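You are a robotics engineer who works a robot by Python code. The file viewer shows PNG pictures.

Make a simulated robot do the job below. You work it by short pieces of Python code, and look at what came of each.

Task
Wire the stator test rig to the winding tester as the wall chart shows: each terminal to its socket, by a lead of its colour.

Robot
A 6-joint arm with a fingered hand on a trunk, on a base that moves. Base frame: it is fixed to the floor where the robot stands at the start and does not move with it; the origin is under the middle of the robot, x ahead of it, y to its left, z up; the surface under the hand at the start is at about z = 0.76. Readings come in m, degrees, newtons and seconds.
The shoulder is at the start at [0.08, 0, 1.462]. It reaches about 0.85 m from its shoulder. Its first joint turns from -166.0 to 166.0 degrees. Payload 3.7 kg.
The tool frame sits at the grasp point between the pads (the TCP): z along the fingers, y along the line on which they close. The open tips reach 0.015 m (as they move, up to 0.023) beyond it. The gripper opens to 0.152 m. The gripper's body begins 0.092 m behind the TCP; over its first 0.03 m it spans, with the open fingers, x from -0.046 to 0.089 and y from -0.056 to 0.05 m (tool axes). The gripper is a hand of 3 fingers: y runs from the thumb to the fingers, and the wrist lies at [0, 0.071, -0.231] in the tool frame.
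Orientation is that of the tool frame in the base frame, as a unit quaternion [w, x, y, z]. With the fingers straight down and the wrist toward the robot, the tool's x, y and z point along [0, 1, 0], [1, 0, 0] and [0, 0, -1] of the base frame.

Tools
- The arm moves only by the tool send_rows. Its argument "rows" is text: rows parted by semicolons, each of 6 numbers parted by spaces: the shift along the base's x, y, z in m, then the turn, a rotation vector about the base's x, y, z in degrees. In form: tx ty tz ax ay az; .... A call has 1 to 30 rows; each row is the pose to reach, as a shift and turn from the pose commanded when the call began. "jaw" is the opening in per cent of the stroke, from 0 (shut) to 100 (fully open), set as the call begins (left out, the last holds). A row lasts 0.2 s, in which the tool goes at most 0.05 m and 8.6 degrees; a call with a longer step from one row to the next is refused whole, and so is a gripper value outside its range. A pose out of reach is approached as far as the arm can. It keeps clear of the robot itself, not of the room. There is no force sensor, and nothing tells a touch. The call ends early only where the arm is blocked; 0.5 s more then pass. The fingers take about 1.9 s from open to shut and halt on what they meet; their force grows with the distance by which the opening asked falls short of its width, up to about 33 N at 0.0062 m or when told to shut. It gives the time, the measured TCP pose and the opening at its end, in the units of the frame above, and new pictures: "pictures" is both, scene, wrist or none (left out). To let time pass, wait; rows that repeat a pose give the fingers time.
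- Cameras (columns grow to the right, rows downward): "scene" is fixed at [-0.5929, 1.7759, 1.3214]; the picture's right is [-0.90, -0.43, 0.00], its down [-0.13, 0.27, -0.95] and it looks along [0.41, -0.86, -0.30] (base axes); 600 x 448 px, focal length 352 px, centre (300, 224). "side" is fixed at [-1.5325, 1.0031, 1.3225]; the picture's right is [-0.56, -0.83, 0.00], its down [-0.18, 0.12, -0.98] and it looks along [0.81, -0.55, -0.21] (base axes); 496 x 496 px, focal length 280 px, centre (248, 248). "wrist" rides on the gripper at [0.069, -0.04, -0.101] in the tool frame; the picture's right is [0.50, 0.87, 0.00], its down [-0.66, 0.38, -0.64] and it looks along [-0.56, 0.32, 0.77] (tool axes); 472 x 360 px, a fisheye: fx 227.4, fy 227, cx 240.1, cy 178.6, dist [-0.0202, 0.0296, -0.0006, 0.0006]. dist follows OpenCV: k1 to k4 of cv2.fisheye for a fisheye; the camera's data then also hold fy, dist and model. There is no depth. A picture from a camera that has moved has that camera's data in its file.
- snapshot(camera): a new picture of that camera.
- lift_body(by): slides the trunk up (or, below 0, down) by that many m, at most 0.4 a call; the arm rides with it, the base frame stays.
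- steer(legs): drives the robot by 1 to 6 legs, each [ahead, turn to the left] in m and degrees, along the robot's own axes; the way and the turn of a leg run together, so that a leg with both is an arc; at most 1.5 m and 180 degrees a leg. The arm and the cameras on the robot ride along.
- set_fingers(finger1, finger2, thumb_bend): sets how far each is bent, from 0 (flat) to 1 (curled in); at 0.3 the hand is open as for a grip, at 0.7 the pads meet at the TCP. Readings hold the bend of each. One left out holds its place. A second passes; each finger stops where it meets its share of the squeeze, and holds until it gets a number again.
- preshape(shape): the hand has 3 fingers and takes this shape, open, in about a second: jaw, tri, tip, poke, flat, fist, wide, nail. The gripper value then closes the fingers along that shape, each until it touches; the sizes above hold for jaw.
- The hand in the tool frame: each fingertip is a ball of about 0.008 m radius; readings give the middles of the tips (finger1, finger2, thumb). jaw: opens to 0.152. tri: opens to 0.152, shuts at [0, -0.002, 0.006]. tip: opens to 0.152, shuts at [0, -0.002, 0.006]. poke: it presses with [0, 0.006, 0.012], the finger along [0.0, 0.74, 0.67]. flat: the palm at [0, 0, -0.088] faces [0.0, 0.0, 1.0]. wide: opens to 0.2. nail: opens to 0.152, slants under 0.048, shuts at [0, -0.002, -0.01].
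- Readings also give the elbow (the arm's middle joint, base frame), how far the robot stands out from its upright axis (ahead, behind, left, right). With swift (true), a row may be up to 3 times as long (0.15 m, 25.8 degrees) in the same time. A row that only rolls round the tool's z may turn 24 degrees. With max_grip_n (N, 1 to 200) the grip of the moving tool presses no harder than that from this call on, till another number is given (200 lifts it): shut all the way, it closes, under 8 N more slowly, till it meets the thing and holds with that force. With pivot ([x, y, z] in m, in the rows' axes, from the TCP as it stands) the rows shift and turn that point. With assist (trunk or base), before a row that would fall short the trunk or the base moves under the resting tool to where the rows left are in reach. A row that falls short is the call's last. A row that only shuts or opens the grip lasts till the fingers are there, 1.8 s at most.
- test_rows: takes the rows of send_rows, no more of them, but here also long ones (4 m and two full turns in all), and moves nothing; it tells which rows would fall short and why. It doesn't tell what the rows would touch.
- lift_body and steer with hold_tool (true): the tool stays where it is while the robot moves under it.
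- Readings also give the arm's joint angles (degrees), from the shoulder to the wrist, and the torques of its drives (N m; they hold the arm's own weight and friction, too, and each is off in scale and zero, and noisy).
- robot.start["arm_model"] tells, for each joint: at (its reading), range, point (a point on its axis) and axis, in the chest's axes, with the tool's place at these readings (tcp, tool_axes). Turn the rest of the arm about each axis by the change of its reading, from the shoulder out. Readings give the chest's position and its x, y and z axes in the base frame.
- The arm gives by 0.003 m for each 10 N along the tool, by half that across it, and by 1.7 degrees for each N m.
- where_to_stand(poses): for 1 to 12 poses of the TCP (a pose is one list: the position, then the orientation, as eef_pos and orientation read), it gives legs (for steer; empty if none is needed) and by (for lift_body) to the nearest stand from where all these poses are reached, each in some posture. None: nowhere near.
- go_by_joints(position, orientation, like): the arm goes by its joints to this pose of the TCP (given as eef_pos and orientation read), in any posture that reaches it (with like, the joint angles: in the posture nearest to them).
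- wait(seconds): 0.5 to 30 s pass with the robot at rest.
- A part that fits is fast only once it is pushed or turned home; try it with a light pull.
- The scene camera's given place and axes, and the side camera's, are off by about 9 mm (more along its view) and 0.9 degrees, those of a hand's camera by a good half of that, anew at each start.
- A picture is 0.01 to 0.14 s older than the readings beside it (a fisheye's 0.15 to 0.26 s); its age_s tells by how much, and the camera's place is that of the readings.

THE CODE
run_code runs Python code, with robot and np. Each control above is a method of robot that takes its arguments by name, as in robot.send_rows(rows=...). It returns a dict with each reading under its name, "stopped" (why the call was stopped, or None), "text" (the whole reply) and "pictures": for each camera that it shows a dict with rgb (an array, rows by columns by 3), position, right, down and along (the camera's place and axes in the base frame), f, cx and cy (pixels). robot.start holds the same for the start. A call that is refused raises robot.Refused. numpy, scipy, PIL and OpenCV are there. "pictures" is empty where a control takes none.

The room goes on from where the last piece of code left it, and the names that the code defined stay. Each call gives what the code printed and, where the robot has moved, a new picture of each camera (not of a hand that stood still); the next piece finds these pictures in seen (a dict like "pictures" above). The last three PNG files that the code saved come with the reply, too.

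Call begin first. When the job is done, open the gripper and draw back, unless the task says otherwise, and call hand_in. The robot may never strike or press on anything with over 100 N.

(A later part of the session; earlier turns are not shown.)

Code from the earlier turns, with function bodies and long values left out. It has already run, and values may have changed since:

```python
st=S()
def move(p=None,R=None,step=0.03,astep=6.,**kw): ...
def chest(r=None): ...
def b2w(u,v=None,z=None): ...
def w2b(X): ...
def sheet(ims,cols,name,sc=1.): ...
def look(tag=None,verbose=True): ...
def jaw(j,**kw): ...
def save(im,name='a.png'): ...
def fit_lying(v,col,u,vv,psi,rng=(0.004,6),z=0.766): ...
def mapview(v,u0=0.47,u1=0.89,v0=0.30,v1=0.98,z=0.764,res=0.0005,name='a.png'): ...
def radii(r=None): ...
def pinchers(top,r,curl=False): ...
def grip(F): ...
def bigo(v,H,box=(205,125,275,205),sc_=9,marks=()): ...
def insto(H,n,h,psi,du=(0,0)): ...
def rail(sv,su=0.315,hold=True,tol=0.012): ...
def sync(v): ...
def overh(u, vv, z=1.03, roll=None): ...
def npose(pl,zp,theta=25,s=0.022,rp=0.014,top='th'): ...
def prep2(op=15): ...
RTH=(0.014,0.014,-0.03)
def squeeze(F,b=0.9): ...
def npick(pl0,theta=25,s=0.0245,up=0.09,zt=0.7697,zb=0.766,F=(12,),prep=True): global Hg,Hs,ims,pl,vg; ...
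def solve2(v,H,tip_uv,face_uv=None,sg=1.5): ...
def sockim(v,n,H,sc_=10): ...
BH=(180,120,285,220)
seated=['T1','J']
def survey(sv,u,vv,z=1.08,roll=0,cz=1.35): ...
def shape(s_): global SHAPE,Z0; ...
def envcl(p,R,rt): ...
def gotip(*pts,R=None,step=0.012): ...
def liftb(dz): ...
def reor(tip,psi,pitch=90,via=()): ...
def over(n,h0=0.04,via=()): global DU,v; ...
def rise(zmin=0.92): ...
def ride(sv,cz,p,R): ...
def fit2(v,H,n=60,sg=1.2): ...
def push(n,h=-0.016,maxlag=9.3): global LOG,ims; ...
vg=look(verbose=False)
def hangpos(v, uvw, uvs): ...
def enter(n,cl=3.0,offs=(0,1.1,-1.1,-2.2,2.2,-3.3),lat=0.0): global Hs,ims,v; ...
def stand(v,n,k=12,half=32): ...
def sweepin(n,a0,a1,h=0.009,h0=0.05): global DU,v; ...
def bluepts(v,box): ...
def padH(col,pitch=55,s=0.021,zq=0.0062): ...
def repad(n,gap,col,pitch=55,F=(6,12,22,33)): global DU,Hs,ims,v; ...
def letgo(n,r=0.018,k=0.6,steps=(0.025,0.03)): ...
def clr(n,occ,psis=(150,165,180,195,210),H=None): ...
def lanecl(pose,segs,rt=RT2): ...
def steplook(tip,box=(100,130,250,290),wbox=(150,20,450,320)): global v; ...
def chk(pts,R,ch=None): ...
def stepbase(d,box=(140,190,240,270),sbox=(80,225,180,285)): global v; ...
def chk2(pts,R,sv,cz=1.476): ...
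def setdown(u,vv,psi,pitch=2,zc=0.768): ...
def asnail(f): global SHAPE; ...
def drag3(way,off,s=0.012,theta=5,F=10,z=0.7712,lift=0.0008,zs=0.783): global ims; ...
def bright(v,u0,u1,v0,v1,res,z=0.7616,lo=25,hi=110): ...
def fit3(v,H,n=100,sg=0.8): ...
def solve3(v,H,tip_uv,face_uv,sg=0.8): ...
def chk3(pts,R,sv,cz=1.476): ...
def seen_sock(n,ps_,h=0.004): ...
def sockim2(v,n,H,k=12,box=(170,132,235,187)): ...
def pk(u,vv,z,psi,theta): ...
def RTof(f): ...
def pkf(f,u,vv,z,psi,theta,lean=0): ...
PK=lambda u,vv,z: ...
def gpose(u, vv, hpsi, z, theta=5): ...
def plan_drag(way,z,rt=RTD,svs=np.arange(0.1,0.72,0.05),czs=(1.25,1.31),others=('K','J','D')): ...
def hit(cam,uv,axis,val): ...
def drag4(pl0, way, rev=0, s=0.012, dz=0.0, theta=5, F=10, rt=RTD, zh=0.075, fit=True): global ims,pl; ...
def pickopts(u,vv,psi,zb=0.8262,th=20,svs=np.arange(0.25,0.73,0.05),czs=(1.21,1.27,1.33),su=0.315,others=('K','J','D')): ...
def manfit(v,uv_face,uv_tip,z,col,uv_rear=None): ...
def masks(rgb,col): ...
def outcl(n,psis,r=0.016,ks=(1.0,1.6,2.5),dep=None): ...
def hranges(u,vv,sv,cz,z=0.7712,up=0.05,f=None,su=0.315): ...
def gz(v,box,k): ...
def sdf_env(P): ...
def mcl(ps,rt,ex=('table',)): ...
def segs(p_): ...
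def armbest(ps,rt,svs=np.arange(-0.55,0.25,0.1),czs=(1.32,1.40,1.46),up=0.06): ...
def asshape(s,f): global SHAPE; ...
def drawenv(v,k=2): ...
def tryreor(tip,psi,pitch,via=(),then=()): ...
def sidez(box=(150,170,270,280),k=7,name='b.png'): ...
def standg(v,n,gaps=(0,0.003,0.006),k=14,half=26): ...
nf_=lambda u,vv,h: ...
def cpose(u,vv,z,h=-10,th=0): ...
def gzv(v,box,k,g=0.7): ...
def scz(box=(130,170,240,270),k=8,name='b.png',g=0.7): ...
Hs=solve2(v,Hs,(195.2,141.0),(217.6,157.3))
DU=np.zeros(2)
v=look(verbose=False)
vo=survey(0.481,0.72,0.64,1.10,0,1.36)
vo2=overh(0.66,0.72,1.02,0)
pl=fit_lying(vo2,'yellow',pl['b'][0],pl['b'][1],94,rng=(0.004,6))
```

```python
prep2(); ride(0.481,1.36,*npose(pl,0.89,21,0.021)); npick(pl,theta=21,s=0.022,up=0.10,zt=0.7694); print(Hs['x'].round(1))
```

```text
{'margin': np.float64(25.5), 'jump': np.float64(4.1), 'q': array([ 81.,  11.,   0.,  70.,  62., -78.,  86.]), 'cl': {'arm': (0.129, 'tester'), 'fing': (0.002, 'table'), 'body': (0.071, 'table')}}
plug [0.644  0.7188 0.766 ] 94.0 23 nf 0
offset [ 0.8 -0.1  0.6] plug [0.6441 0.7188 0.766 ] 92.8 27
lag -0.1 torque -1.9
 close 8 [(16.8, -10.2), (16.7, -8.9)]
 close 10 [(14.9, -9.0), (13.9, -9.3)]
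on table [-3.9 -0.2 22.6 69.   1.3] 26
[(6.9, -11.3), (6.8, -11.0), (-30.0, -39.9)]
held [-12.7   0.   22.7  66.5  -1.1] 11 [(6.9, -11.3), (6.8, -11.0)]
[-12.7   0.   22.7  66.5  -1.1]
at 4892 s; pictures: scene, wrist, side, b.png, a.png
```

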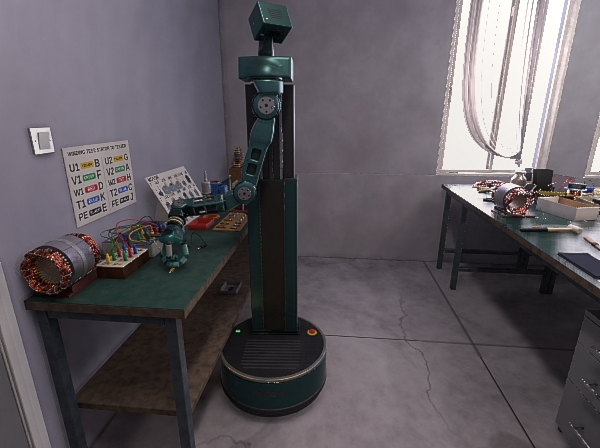

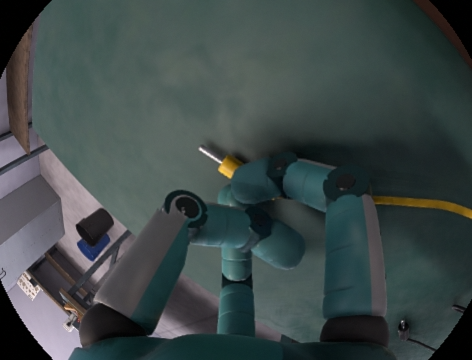

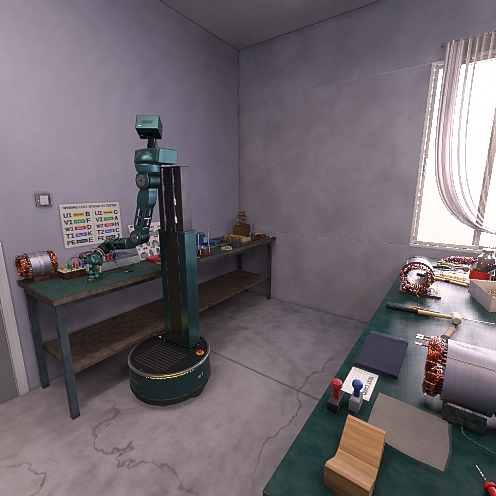

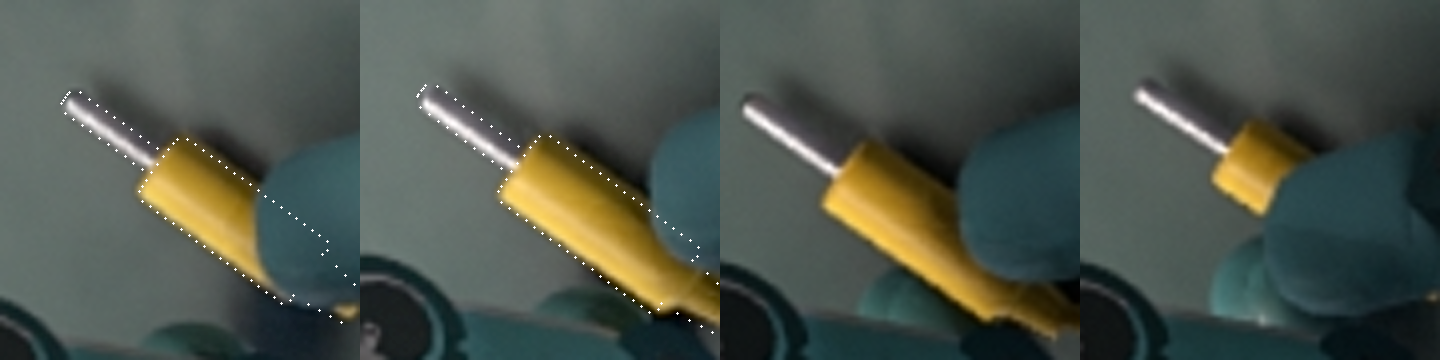

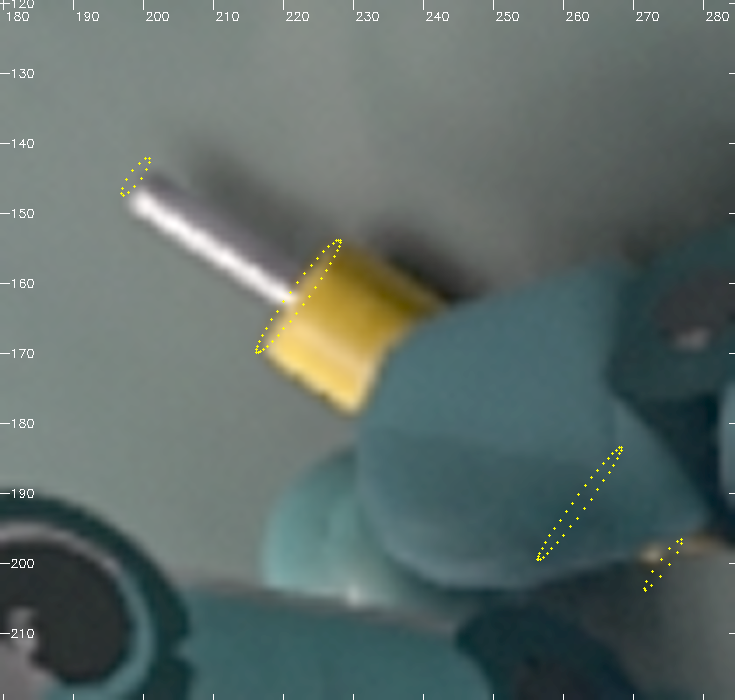

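```python
def closeon(F=(8,10,12,14)):
    for i,f in enumerate(F):
        squeeze(f); r_=radii(); m=(r_[0][0]+r_[1][0])/2; zz=(r_[0][1]+r_[1][1])/2; print(' close',f,r_[:2])
        if m<14.6 and zz>-7.9: break
        if m>=14.6: move(st.p+[0,0,0.0003])
move(st.p+[0,0,0.03],step=0.008); grip(200); prep2(); move(*npose(pl,0.86,21,0.021),step=0.015); v=look(); sync(v)
pl=fit_lying(v,'yellow',pl['b'][0],pl['b'][1],pl['psi'],rng=(0.006,8)); print(pl['b'],pl['psi'],pl['score'])
npick(pl,theta=21,s=0.022,up=0.07,zt=0.7691); print(Hs['x'].round(1))
```

```text
loc n=0  true-cmd mm [-1.7 -0.6 -0.4] deg [ 0.09  0.33 -0.  ] true-read [0. 0. 0.]
[0.64100474 0.71943705 0.766     ] 98.08684591392745 34.77830123901367
{'margin': np.float64(25.8), 'jump': np.float64(4.2), 'q': array([ 81.,  13.,   0.,  67.,  62., -81.,  84.]), 'cl': {'arm': (0.123, 'tester'), 'fing': (0.002, 'table'), 'body': (0.071, 'table')}}
plug [0.6432 0.7196 0.766 ] 95.0 25 nf 0
offset [-0.7 -0.2 -0.1] plug [0.6423 0.7196 0.766 ] 94.3 27
lag 0.7 torque -0.2
 close 8 [(17.4, -8.9), (17.3, -8.7)]
 close 10 [(15.2, -8.1), (14.4, -7.5)]
 close 12 [(13.6, -7.1), (14.1, -5.9)]
on table [-3.9  1.4 22.3 69.  -0.1] 27
[(11.6, -0.4), (10.8, -0.8), (-29.0, -41.4)]
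held [-12.2   0.   26.7  63.    0.6] 17 [(11.6, -0.4), (10.8, -0.8)]
[-12.2   0.   26.7  63.    0.6]
at 4925 s; pictures: scene, wrist, side, b.png, a.png
```

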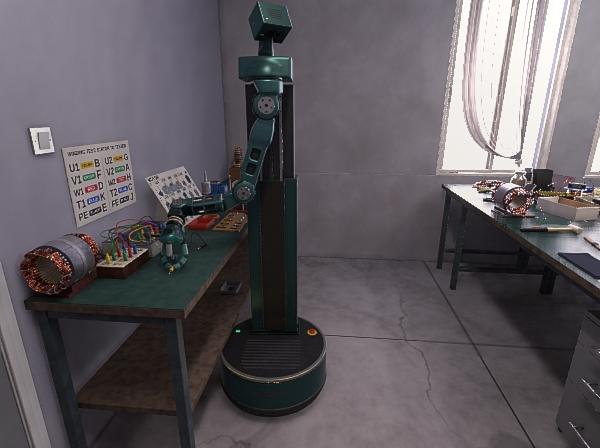

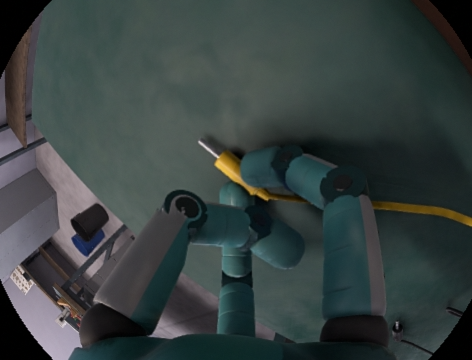

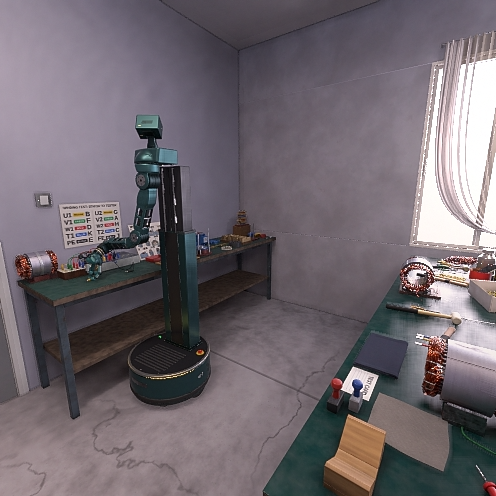

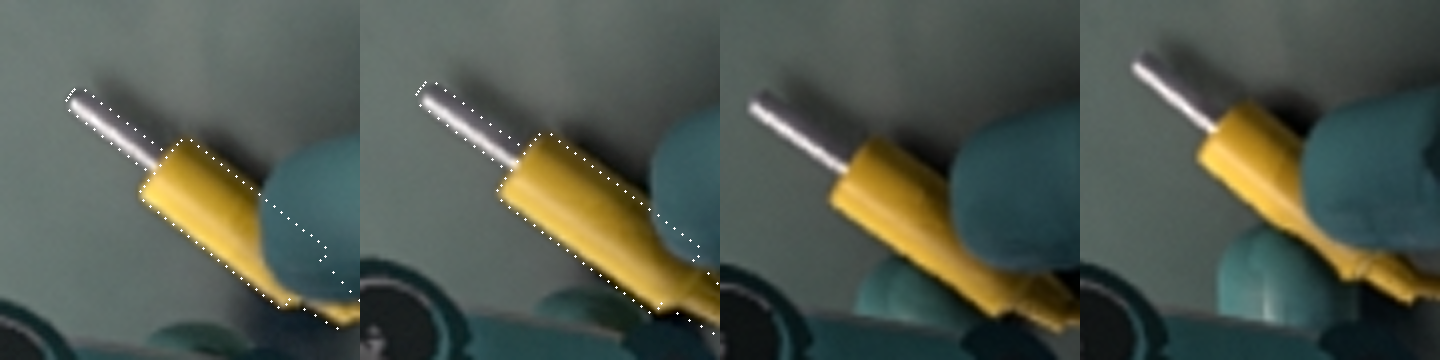

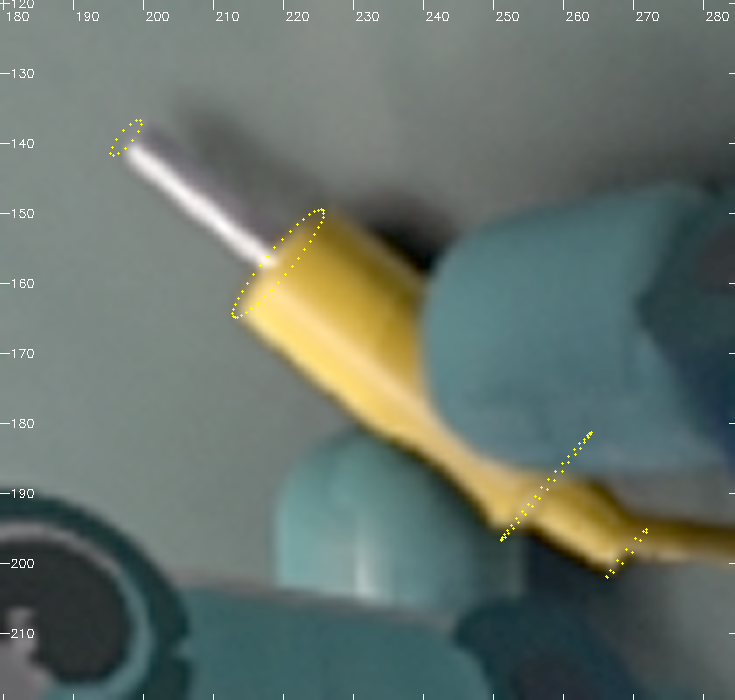

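```python
Hs=solve2(vg,Hs,(198.6,139.6),(219.8,157.0))
gotip((0.645,0.725,0.83),(0.64,0.69,0.89)); rail(0.36); liftb(1.477-chest()[0][2])
print(tryreor((0.62,0.60,1.08),88,-10,then=((0.62,0.585,1.22),)))
reor((0.62,0.60,1.08),88,-10); ims=[scz((100,150,230,290),3.8,None)]
gotip((0.62,0.585,1.16),step=0.006); ims.append(scz((100,150,230,290),3.8,None)); gotip((0.62,0.585,1.21),step=0.006); ims.append(scz((100,150,230,290),3.8,None)); sheet(ims,3,'b.png'); v=look(verbose=False); save(gzv(v,(270,0,450,180),5),'a.png')
```

```text
held [-12.3  -0.   26.8  61.6  -0. ]
[0.64 0.69 0.89] [  89.    9.    0.  103.   63. -100.  109.] [(11.6, -0.4), (10.8, -0.8)]
base {'u': 0.316, 'v': 0.282, 'hd': 90.1, 'su': 0.318, 'sv': 0.359, 'z': 1.36}
chest 1.478 [0.641 0.69  1.006] [(11.6, -0.4), (10.8, -0.8)]
{'margin': np.float64(14.9), 'jump': np.float64(3.2), 'q': array([ 92.,  15.,   0., 132.,  83., -99., 146.]), 'cl': {'arm': (0.296, 'wall'), 'fing': (0.231, 'tester'), 'body': (0.262, 'wall')}}
[0.62 0.6  1.08] [ 89.   1.   0. 114.  78. -92. 115.] [(11.6, -0.4), (10.8, -0.8)]
[0.62  0.585 1.16 ] [ 92.   7.   0. 126.  81. -98. 133.] [(11.6, -0.4), (10.8, -0.8)]
[0.62  0.585 1.21 ] [ 92.  13.   0. 131.  83. -99. 144.] [(11.6, -0.4), (10.8, -0.8)]
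at 4943 s; pictures: scene, wrist, side, b.png, a.png
```

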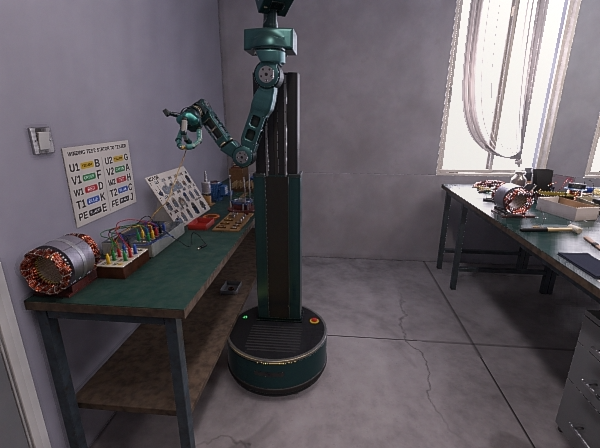

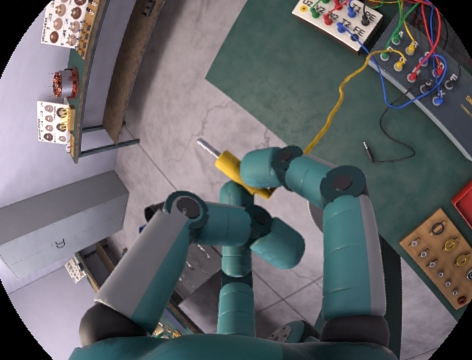

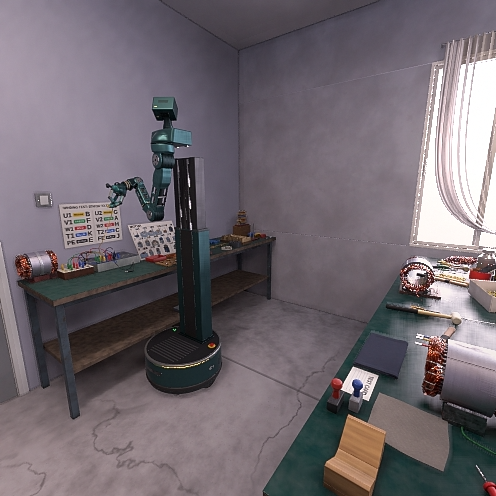

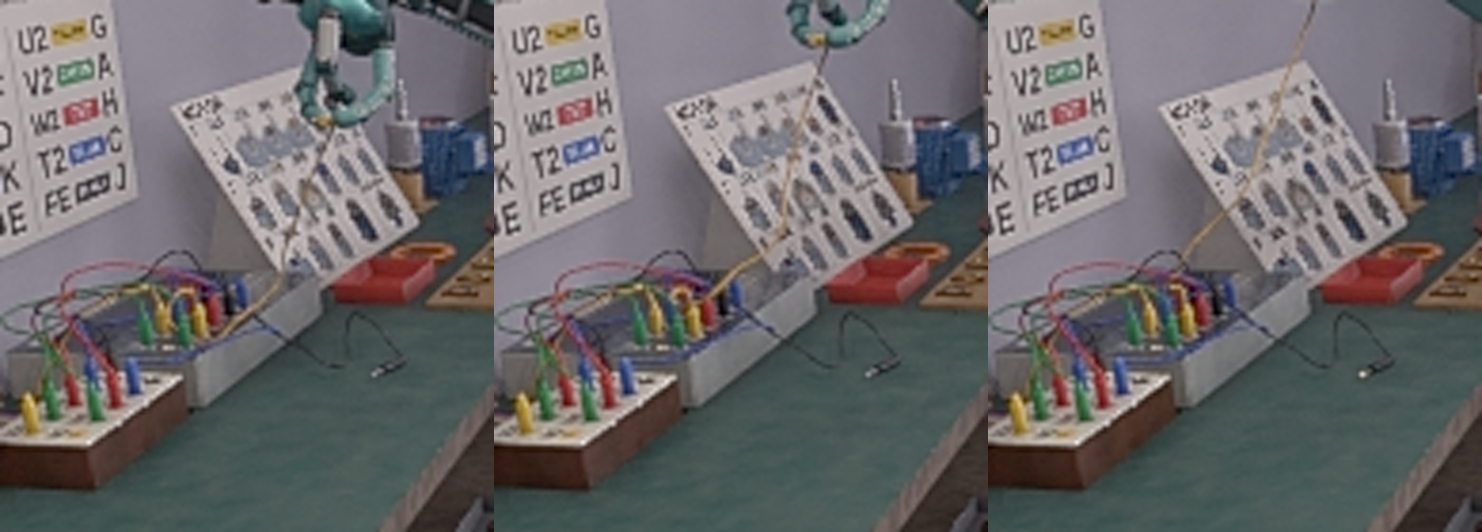

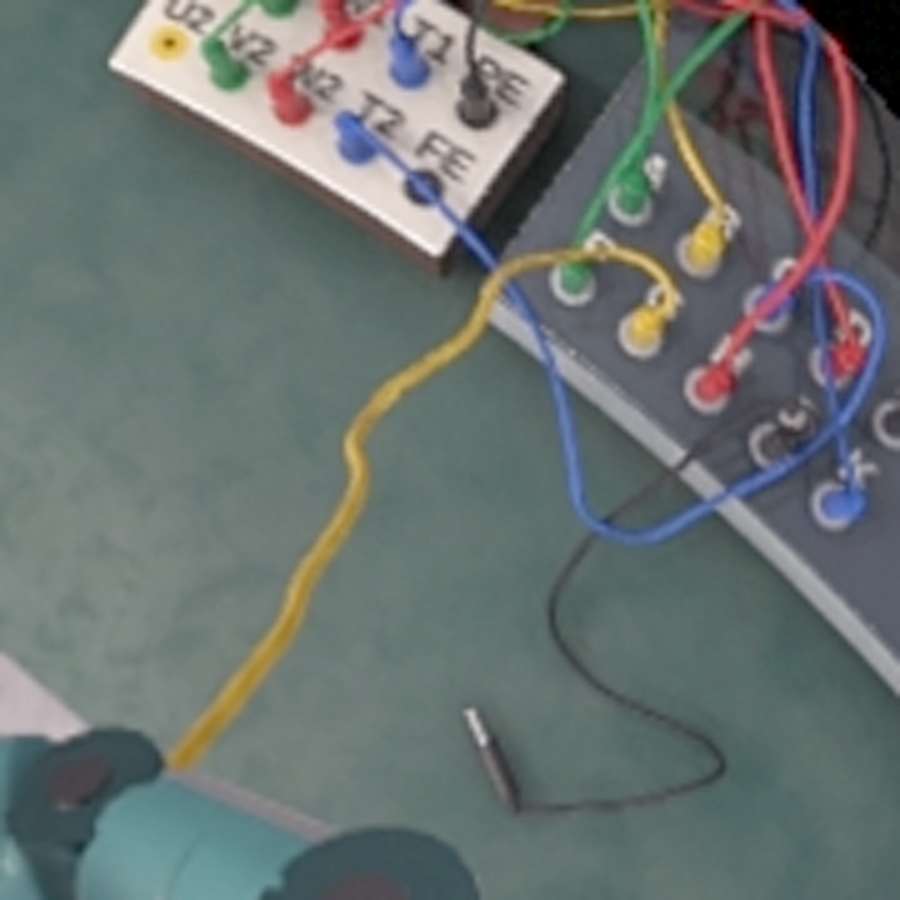

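```python
gotip((0.72,0.60,1.25),step=0.008); print(tryreor((0.87,0.61,1.26),60,0)); reor((0.87,0.61,1.26),60,0); rail(0.58)
print(tryreor((0.93,0.66,1.12),183,90)); reor((0.93,0.66,1.12),183); ims=[scz((60,120,230,290),3,None)]
rail(0.67); gotip((0.945,0.70,1.06),step=0.008); ims.append(scz((60,120,230,290),3,None)); sheet(ims,2,'b.png'); v=look(verbose=False)
```

```text
[0.72 0.6  1.25] [ 89.  31.   0. 111.  80. -97. 142.] [(11.6, -0.4), (10.8, -0.8)]
{'margin': np.float64(18.7), 'jump': np.float64(3.5), 'q': array([ 81.,  44.,   0.,  97.,  46., -85., 151.]), 'cl': {'arm': (0.181, 'wall'), 'fing': (0.113, 'wall'), 'body': (0.069, 'wall')}}
[0.87 0.61 1.26] [ 81.  44.   0.  97.  46. -85. 150.] [(11.6, -0.4), (10.8, -0.8)]
base {'u': 0.316, 'v': 0.494, 'hd': 89.8, 'su': 0.319, 'sv': 0.58, 'z': 1.476}
{'margin': np.float64(7.3), 'jump': np.float64(5.0), 'q': array([  81.,   31.,    0.,   94.,   -2., -104.,    5.]), 'cl': {'arm': (0.184, 'wall'), 'fing': (0.073, 'wall'), 'body': (0.072, 'wall')}}
[0.93 0.66 1.12] [  81.   31.    0.   94.   -2. -104.    5.] [(11.6, -0.4), (10.8, -0.8)]
base {'u': 0.316, 'v': 0.592, 'hd': 89.9, 'su': 0.318, 'sv': 0.669, 'z': 1.476}
[0.945 0.7   1.06 ] [ 87.  29.   0.  84.   0. -92.  -0.] [(11.6, -0.4), (10.8, -1.3)]
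at 4966 s; pictures: scene, wrist, side, b.png
```

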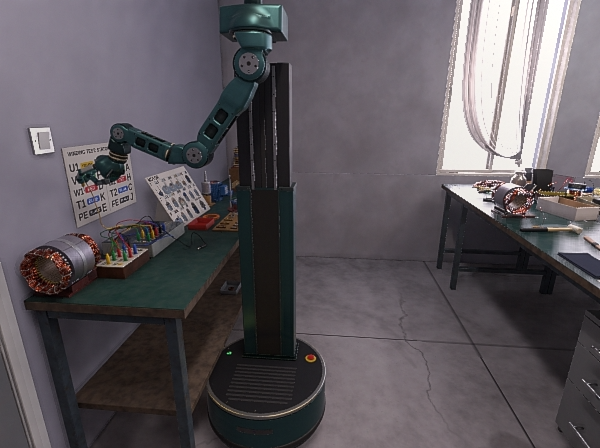

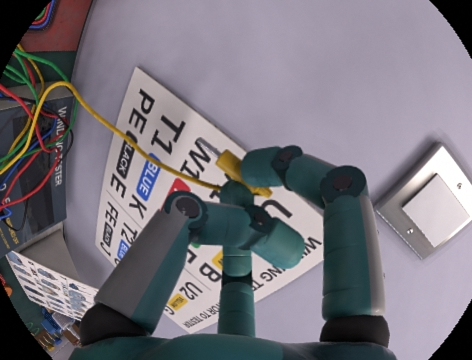

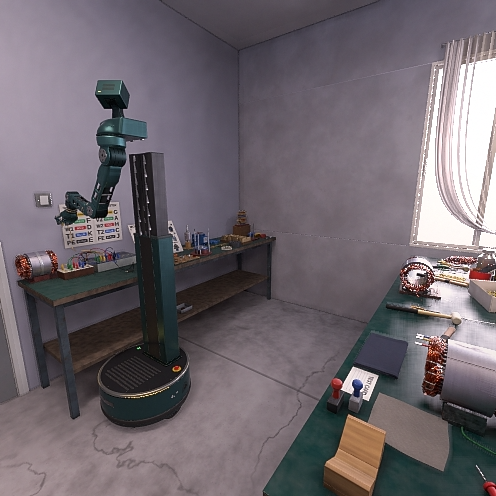

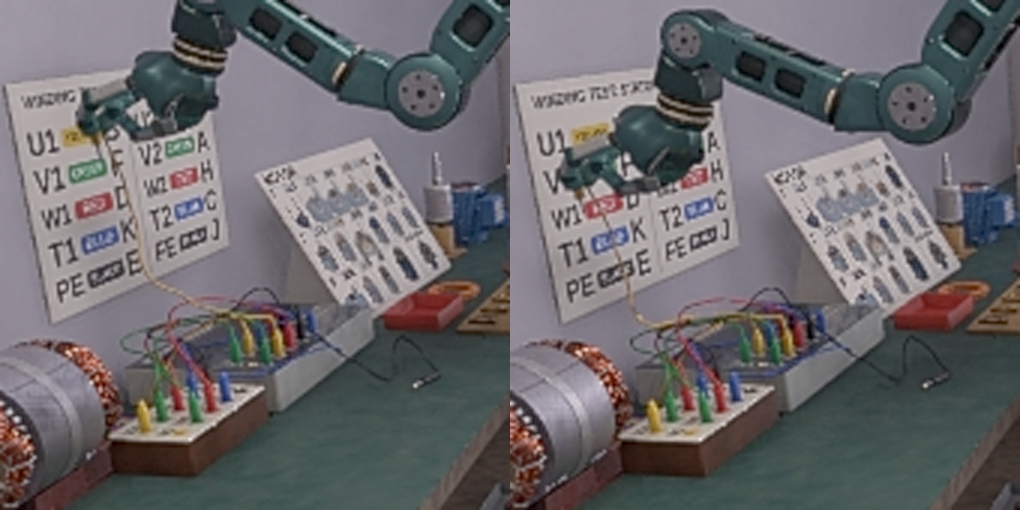

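```python
liftb(-0.06); gotip((0.94,0.715,0.985),(0.86,0.75,0.975),step=0.008); ims=[scz((60,160,220,300),3.2,None)]
gotip((0.80,0.77,0.94),(0.795,0.772,0.91),step=0.008); ims.append(scz((60,160,220,300),3.2,None)); v=look(); sheet(ims,2,'b.png'); save(bigo(v,Hs,BH,7),'a.png'); clr('U2',seated,(155,165,175,185))
print([seen_sock('U2',p_) for p_ in (165,175)])
```

```text
chest 1.419 [0.946 0.701 1.001] [(11.6, -0.4), (10.8, -1.3)]
[0.86  0.75  0.975] [ 79.  15.   0. 100.  -3. -94.   7.] [(11.6, -0.4), (10.8, -1.3)]
[0.795 0.772 0.91 ] [ 73.   3.   0. 102.  -5. -84.  14.] [(11.6, -0.4), (10.8, -1.3)]
loc n=5 med px 0.06 true-cmd mm [-1.1  0.2 -1.3] deg [0.01 0.17 0.15] true-read [-0.   0.7  0.5]
U2 155 {} {'rig': 9}
U2 165 {'V2': np.float64(11.1)} {'rig': 12}
U2 175 {'V2': np.float64(5.5)} {'rig': 13}
U2 185 {'V2': np.float64(-0.3)} {'rig': 13}
[{}, {}]
at 4974 s; pictures: scene, wrist, side, b.png, a.png
```

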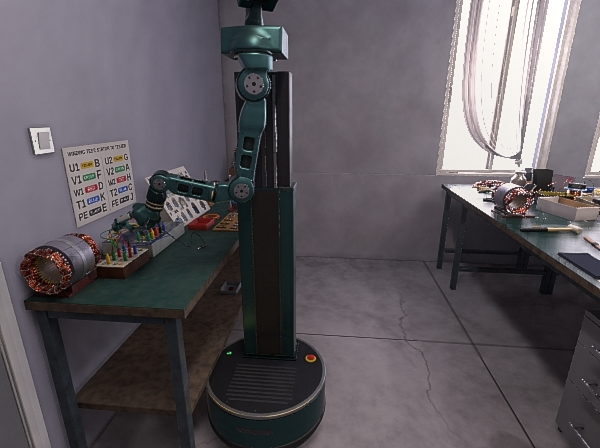

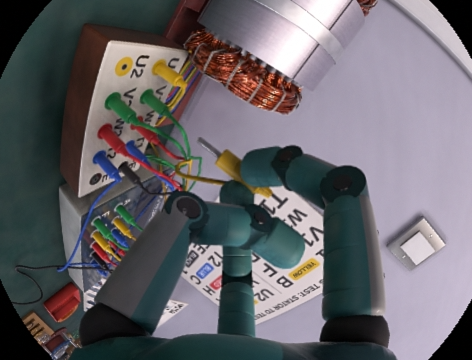

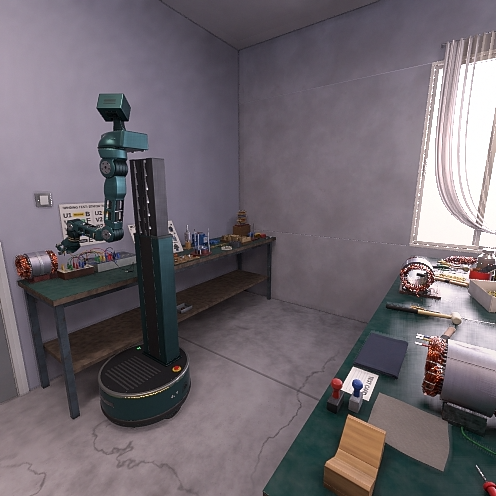

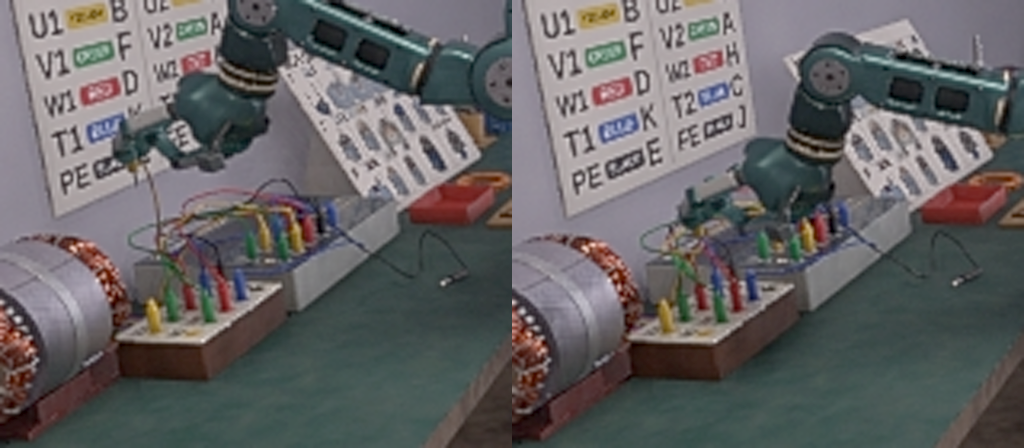

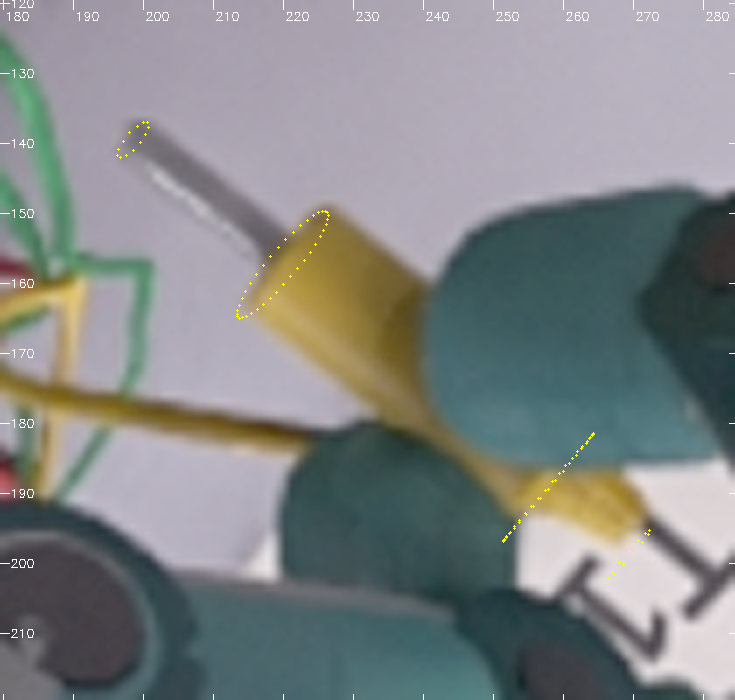

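```python
H2=fit2(v,Hs,n=100); Hs=solve2(v,H2,(198.9,139.0),(220.5,156.3)); sheet([bigo(v,H2,BH,6),bigo(v,Hs,BH,6)],2,'b.png'); PSI=168; over('U2',0.05)
```

```text
held [-13.7  -0.   26.6  62.3   0.5] 12 [(11.6, -0.4), (10.8, -1.3)]
held [-13.8   0.   26.7  62.8   0.1]
11 {'margin': np.float64(31.6), 'jump': np.float64(7.0), 'q': array([ 65.,  10.,   0.,  70., -16., -62.,  42.]), 'cl': {'arm': (0.194, 'table'), 'fing': (0.02, 'rig'), 'body': (0.068, 'table')}}
loc n=2 med px 0.10 true-cmd mm [ 0.3 -1.4 -2.1] deg [0.35 0.04 0.07] true-read [ 0.1  0.1 -0.3]
[(11.6, -0.4), (10.8, -1.3), (-29.0, -41.4)]
loc n=1  true-cmd mm [-0.6 -1.5 -0.6] deg [0.26 0.01 0.04] true-read [0. 0. 0.]
at 4979 s; pictures: scene, wrist, side, b.png, a.png
```

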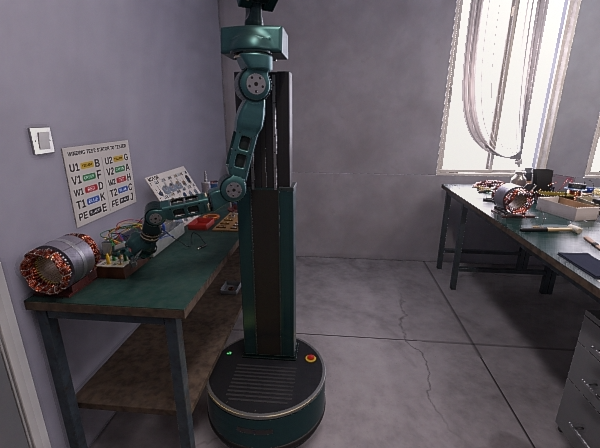

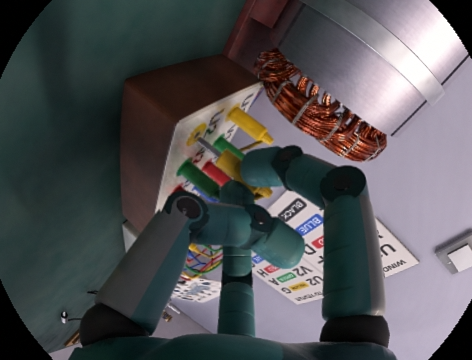

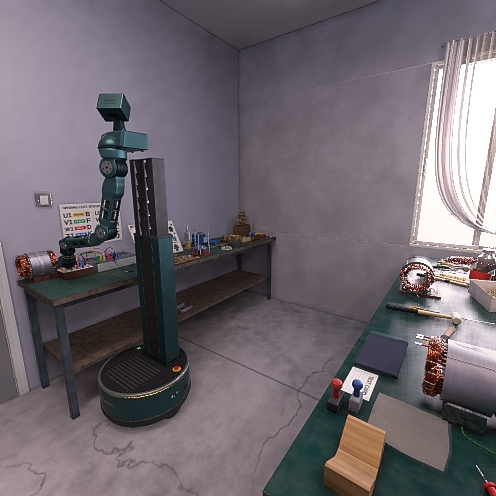

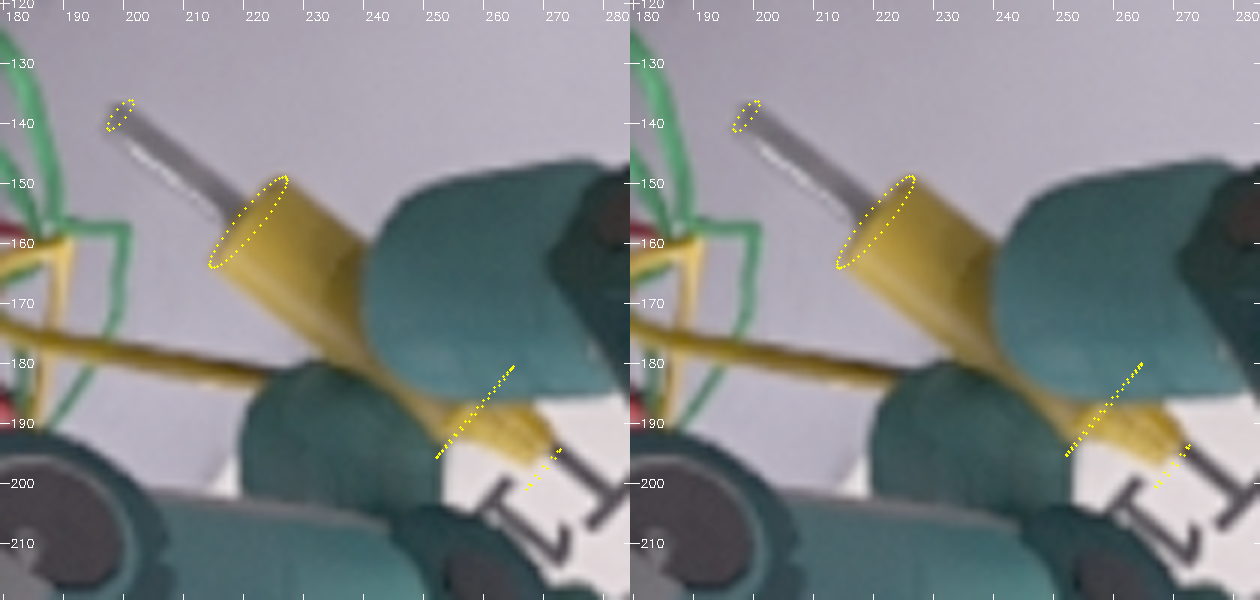

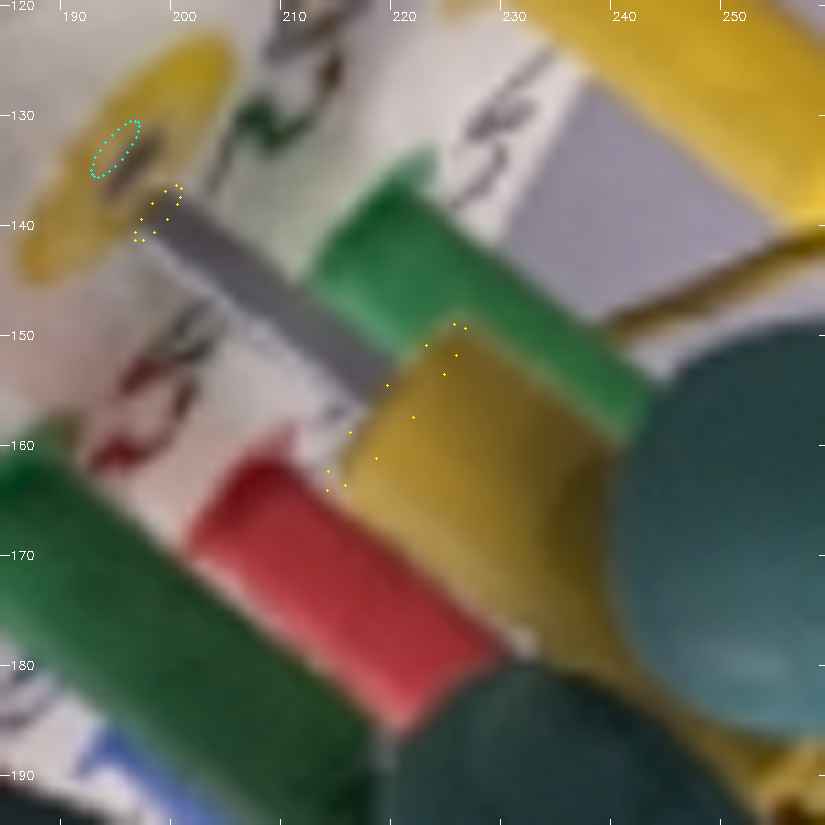

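```python
Hs=solve2(v,Hs,(199.3,138.6),(221.2,156.0)); sync(v); move(*insto(Hs,'U2',0.005,PSI),step=0.002); v=look(); save(sockim(v,'U2',Hs,11),'b.png')
ok=enter('U2',cl=3,offs=(2.2,1.1,3.3,0,-1.1)); print(ok); clr('U2',seated,(165,168,171))
```

```text
held [-14.1   0.1  26.5  63.    0.5]
loc n=0  true-cmd mm [ 0.4  1.5 -0.8] deg [-0.35  0.13  0.2 ] true-read [0. 0. 0.]
off 2.2 [0.6 2.9 3.5] 0 4.76
off 1.1 [0.7 0.4 2.5] 0 5.16
off 3.3 [-0.9  2.3 -0.8] 0 8.65
DU [ 0.00229172 -0.00237445]
absorbed [-14.4  -0.1  25.7  67.    3.1]
-0.008 [0.8 2.1 1.5] 0 [7.24, -0.83, 3.84] [(11.3, -0.8), (10.8, -1.3), (-29.0, -41.4)]
-0.012 [-1.   1.4  0.3] 0 [8.12, -0.11, 4.17] [(11.3, -0.8), (10.8, -1.3), (-29.0, -41.4)]
[-14.4  -0.1  25.7  67.    3.1] {'rig': 11}
True
U2 165 {} {'rig': 10}
U2 168 {} {'rig': 11}
U2 171 {} {'rig': 11}
at 4994 s; pictures: scene, wrist, side, b.png, a.png
```

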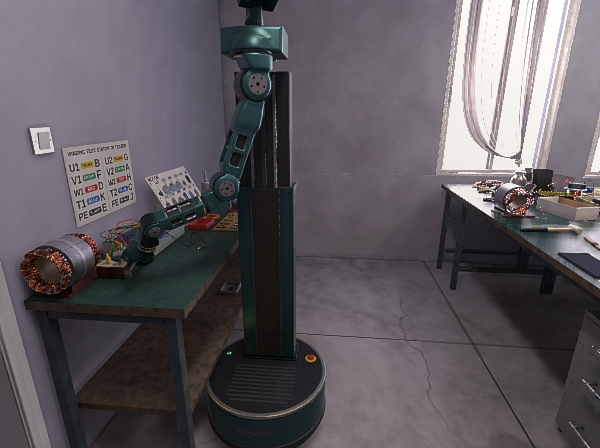

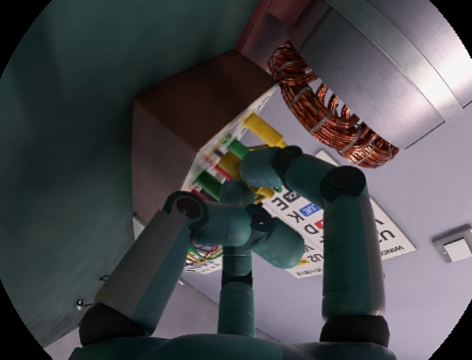

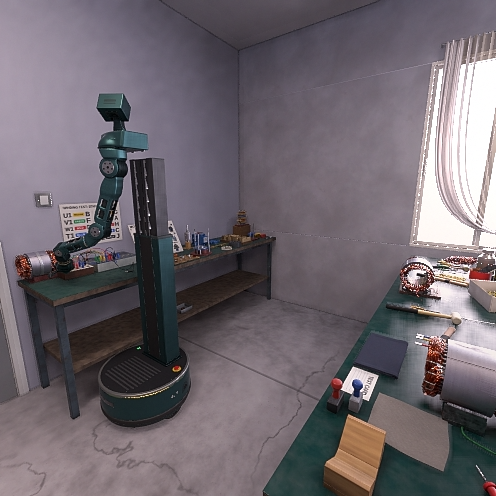

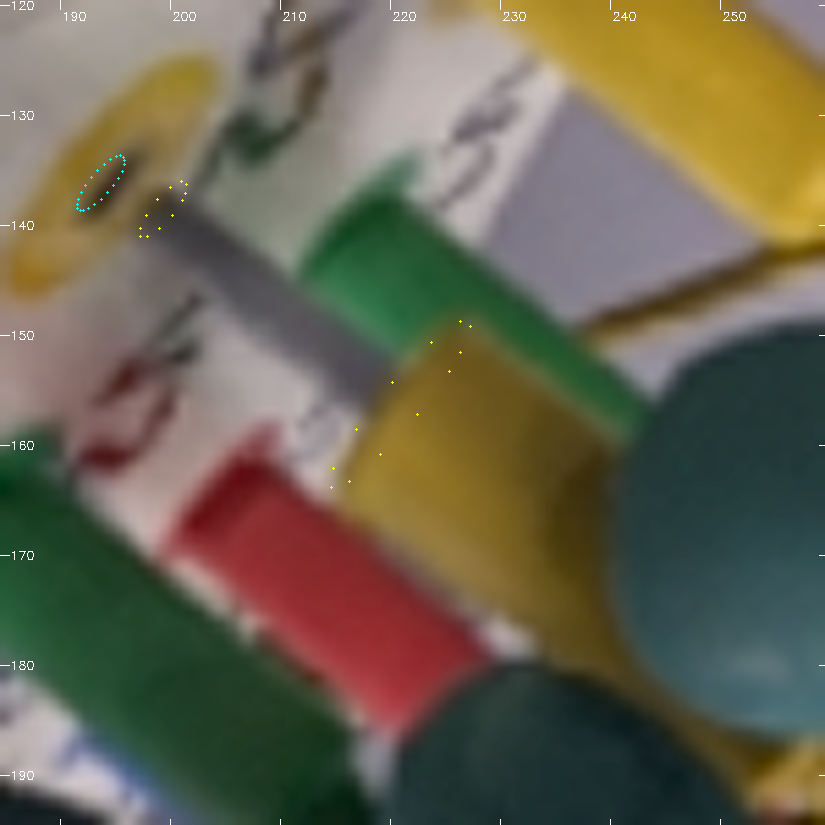

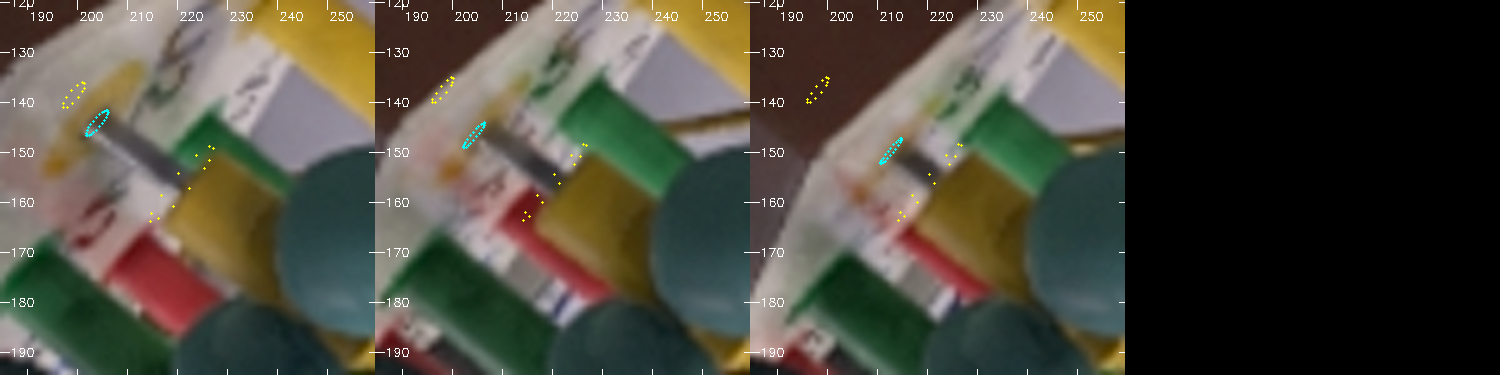

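```python
ok=push('U2',h=-0.015); v=look(); save(standg(v,'U2'),'b.png')
```

```text
-0.0150 lag [-0.6  1.4  2.8] depth -12.2 nf 0 tq 7.2 [(11.3, -0.8), (10.8, -1.3)]
-0.0170 lag [-0.9  1.   2.5] depth -14.5 nf 0 tq 7.2 [(11.3, -0.8), (10.8, -1.3)]
-0.0190 lag [-0.4  1.3  2.2] depth -16.8 nf 0 tq 6.9 [(11.3, -0.8), (10.8, -1.3)]
-0.0210 lag [0.1 1.6 1.9] depth -19.1 nf 0 tq 7.3 [(11.3, -0.8), (11.0, -0.5)]
-0.0230 lag [-0.7  0.8  1.7] depth -21.3 nf 0 tq 6.8 [(11.3, -0.8), (11.3, -1.0)]
-0.0250 lag [-0.9  0.8  2.4] depth -22.6 nf 0 tq 6.9 [(11.3, -0.8), (11.3, -1.0)]
-0.0270 lag [-1.7  1.7  2.1] depth -24.9 nf 0 tq 6.7 [(11.3, -0.8), (11.3, -1.0)]
NO CLICK
loc n=0  true-cmd mm [-1.7  1.7  2.1] deg [-0.23 -0.37  0.02] true-read [0. 0. 0.]
at 5002 s; pictures: scene, wrist, side, a.png, b.png
```

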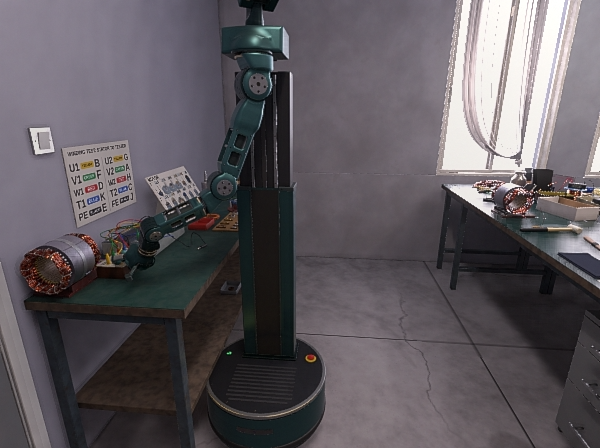

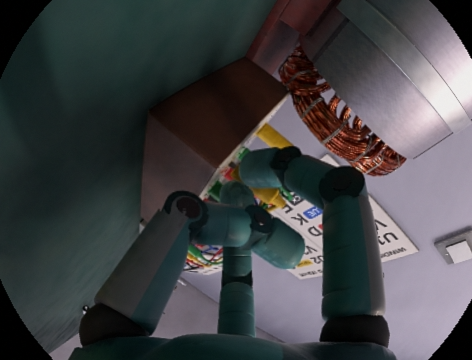

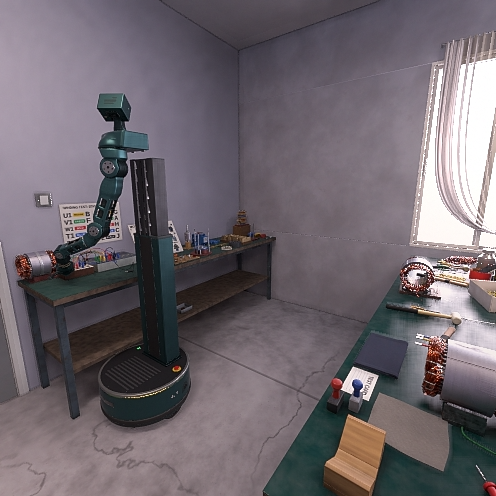

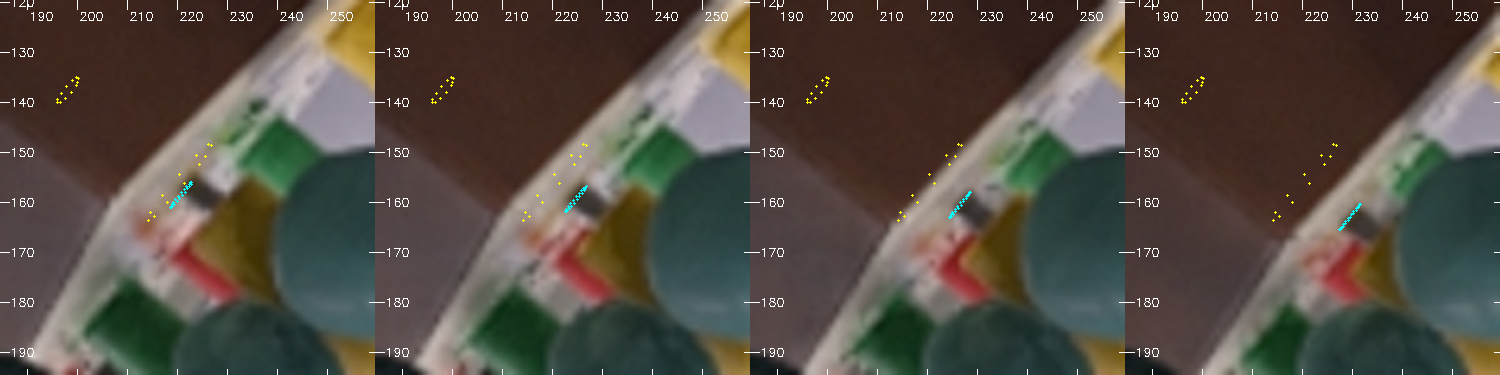

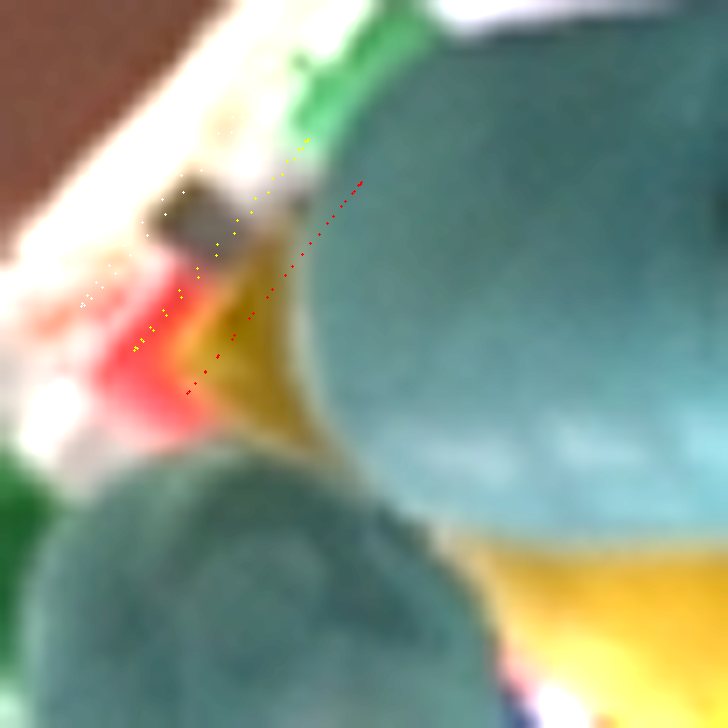

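```python
print(w2b(st.p),DU,envcl(st.p,st.R,RTH))
```

```text
[0.79609763 0.77642571 0.81662224] [0. 0.] {'rig': 7}
at 5002 s; pictures: none, as the robot has not moved
```

```python
grip(200); pinchers('th',0.0165); v=look(verbose=False); print(radii()); save(standg(v,'U2'),'a.png'); sync(v)
repad('U2',0.0048,'yellow',pitch=55)
```

```text
[(17.5, 5.6), (17.7, 7.0), (-29.6, -39.3)]
{'rig': 18} {'U1': np.float64(41.6), 'W1': np.float64(63.8), 'V1': np.float64(49.0), 'V2': np.float64(8.5), 'W2': np.float64(31.3)}
6 [(14.2, 4.8), (13.5, 5.7)] [-1.   0.8  0.8]
12 [(13.2, 5.3), (13.5, 5.7)] [-1.   0.9  0.9]
22 [(13.2, 5.3), (13.9, 5.6)] [-0.9  0.8  0.8]
33 [(11.9, 5.1), (12.4, 5.4)] [-1.   0.8  0.8]
at 5016 s; pictures: scene, wrist, side, a.png, b.png
```

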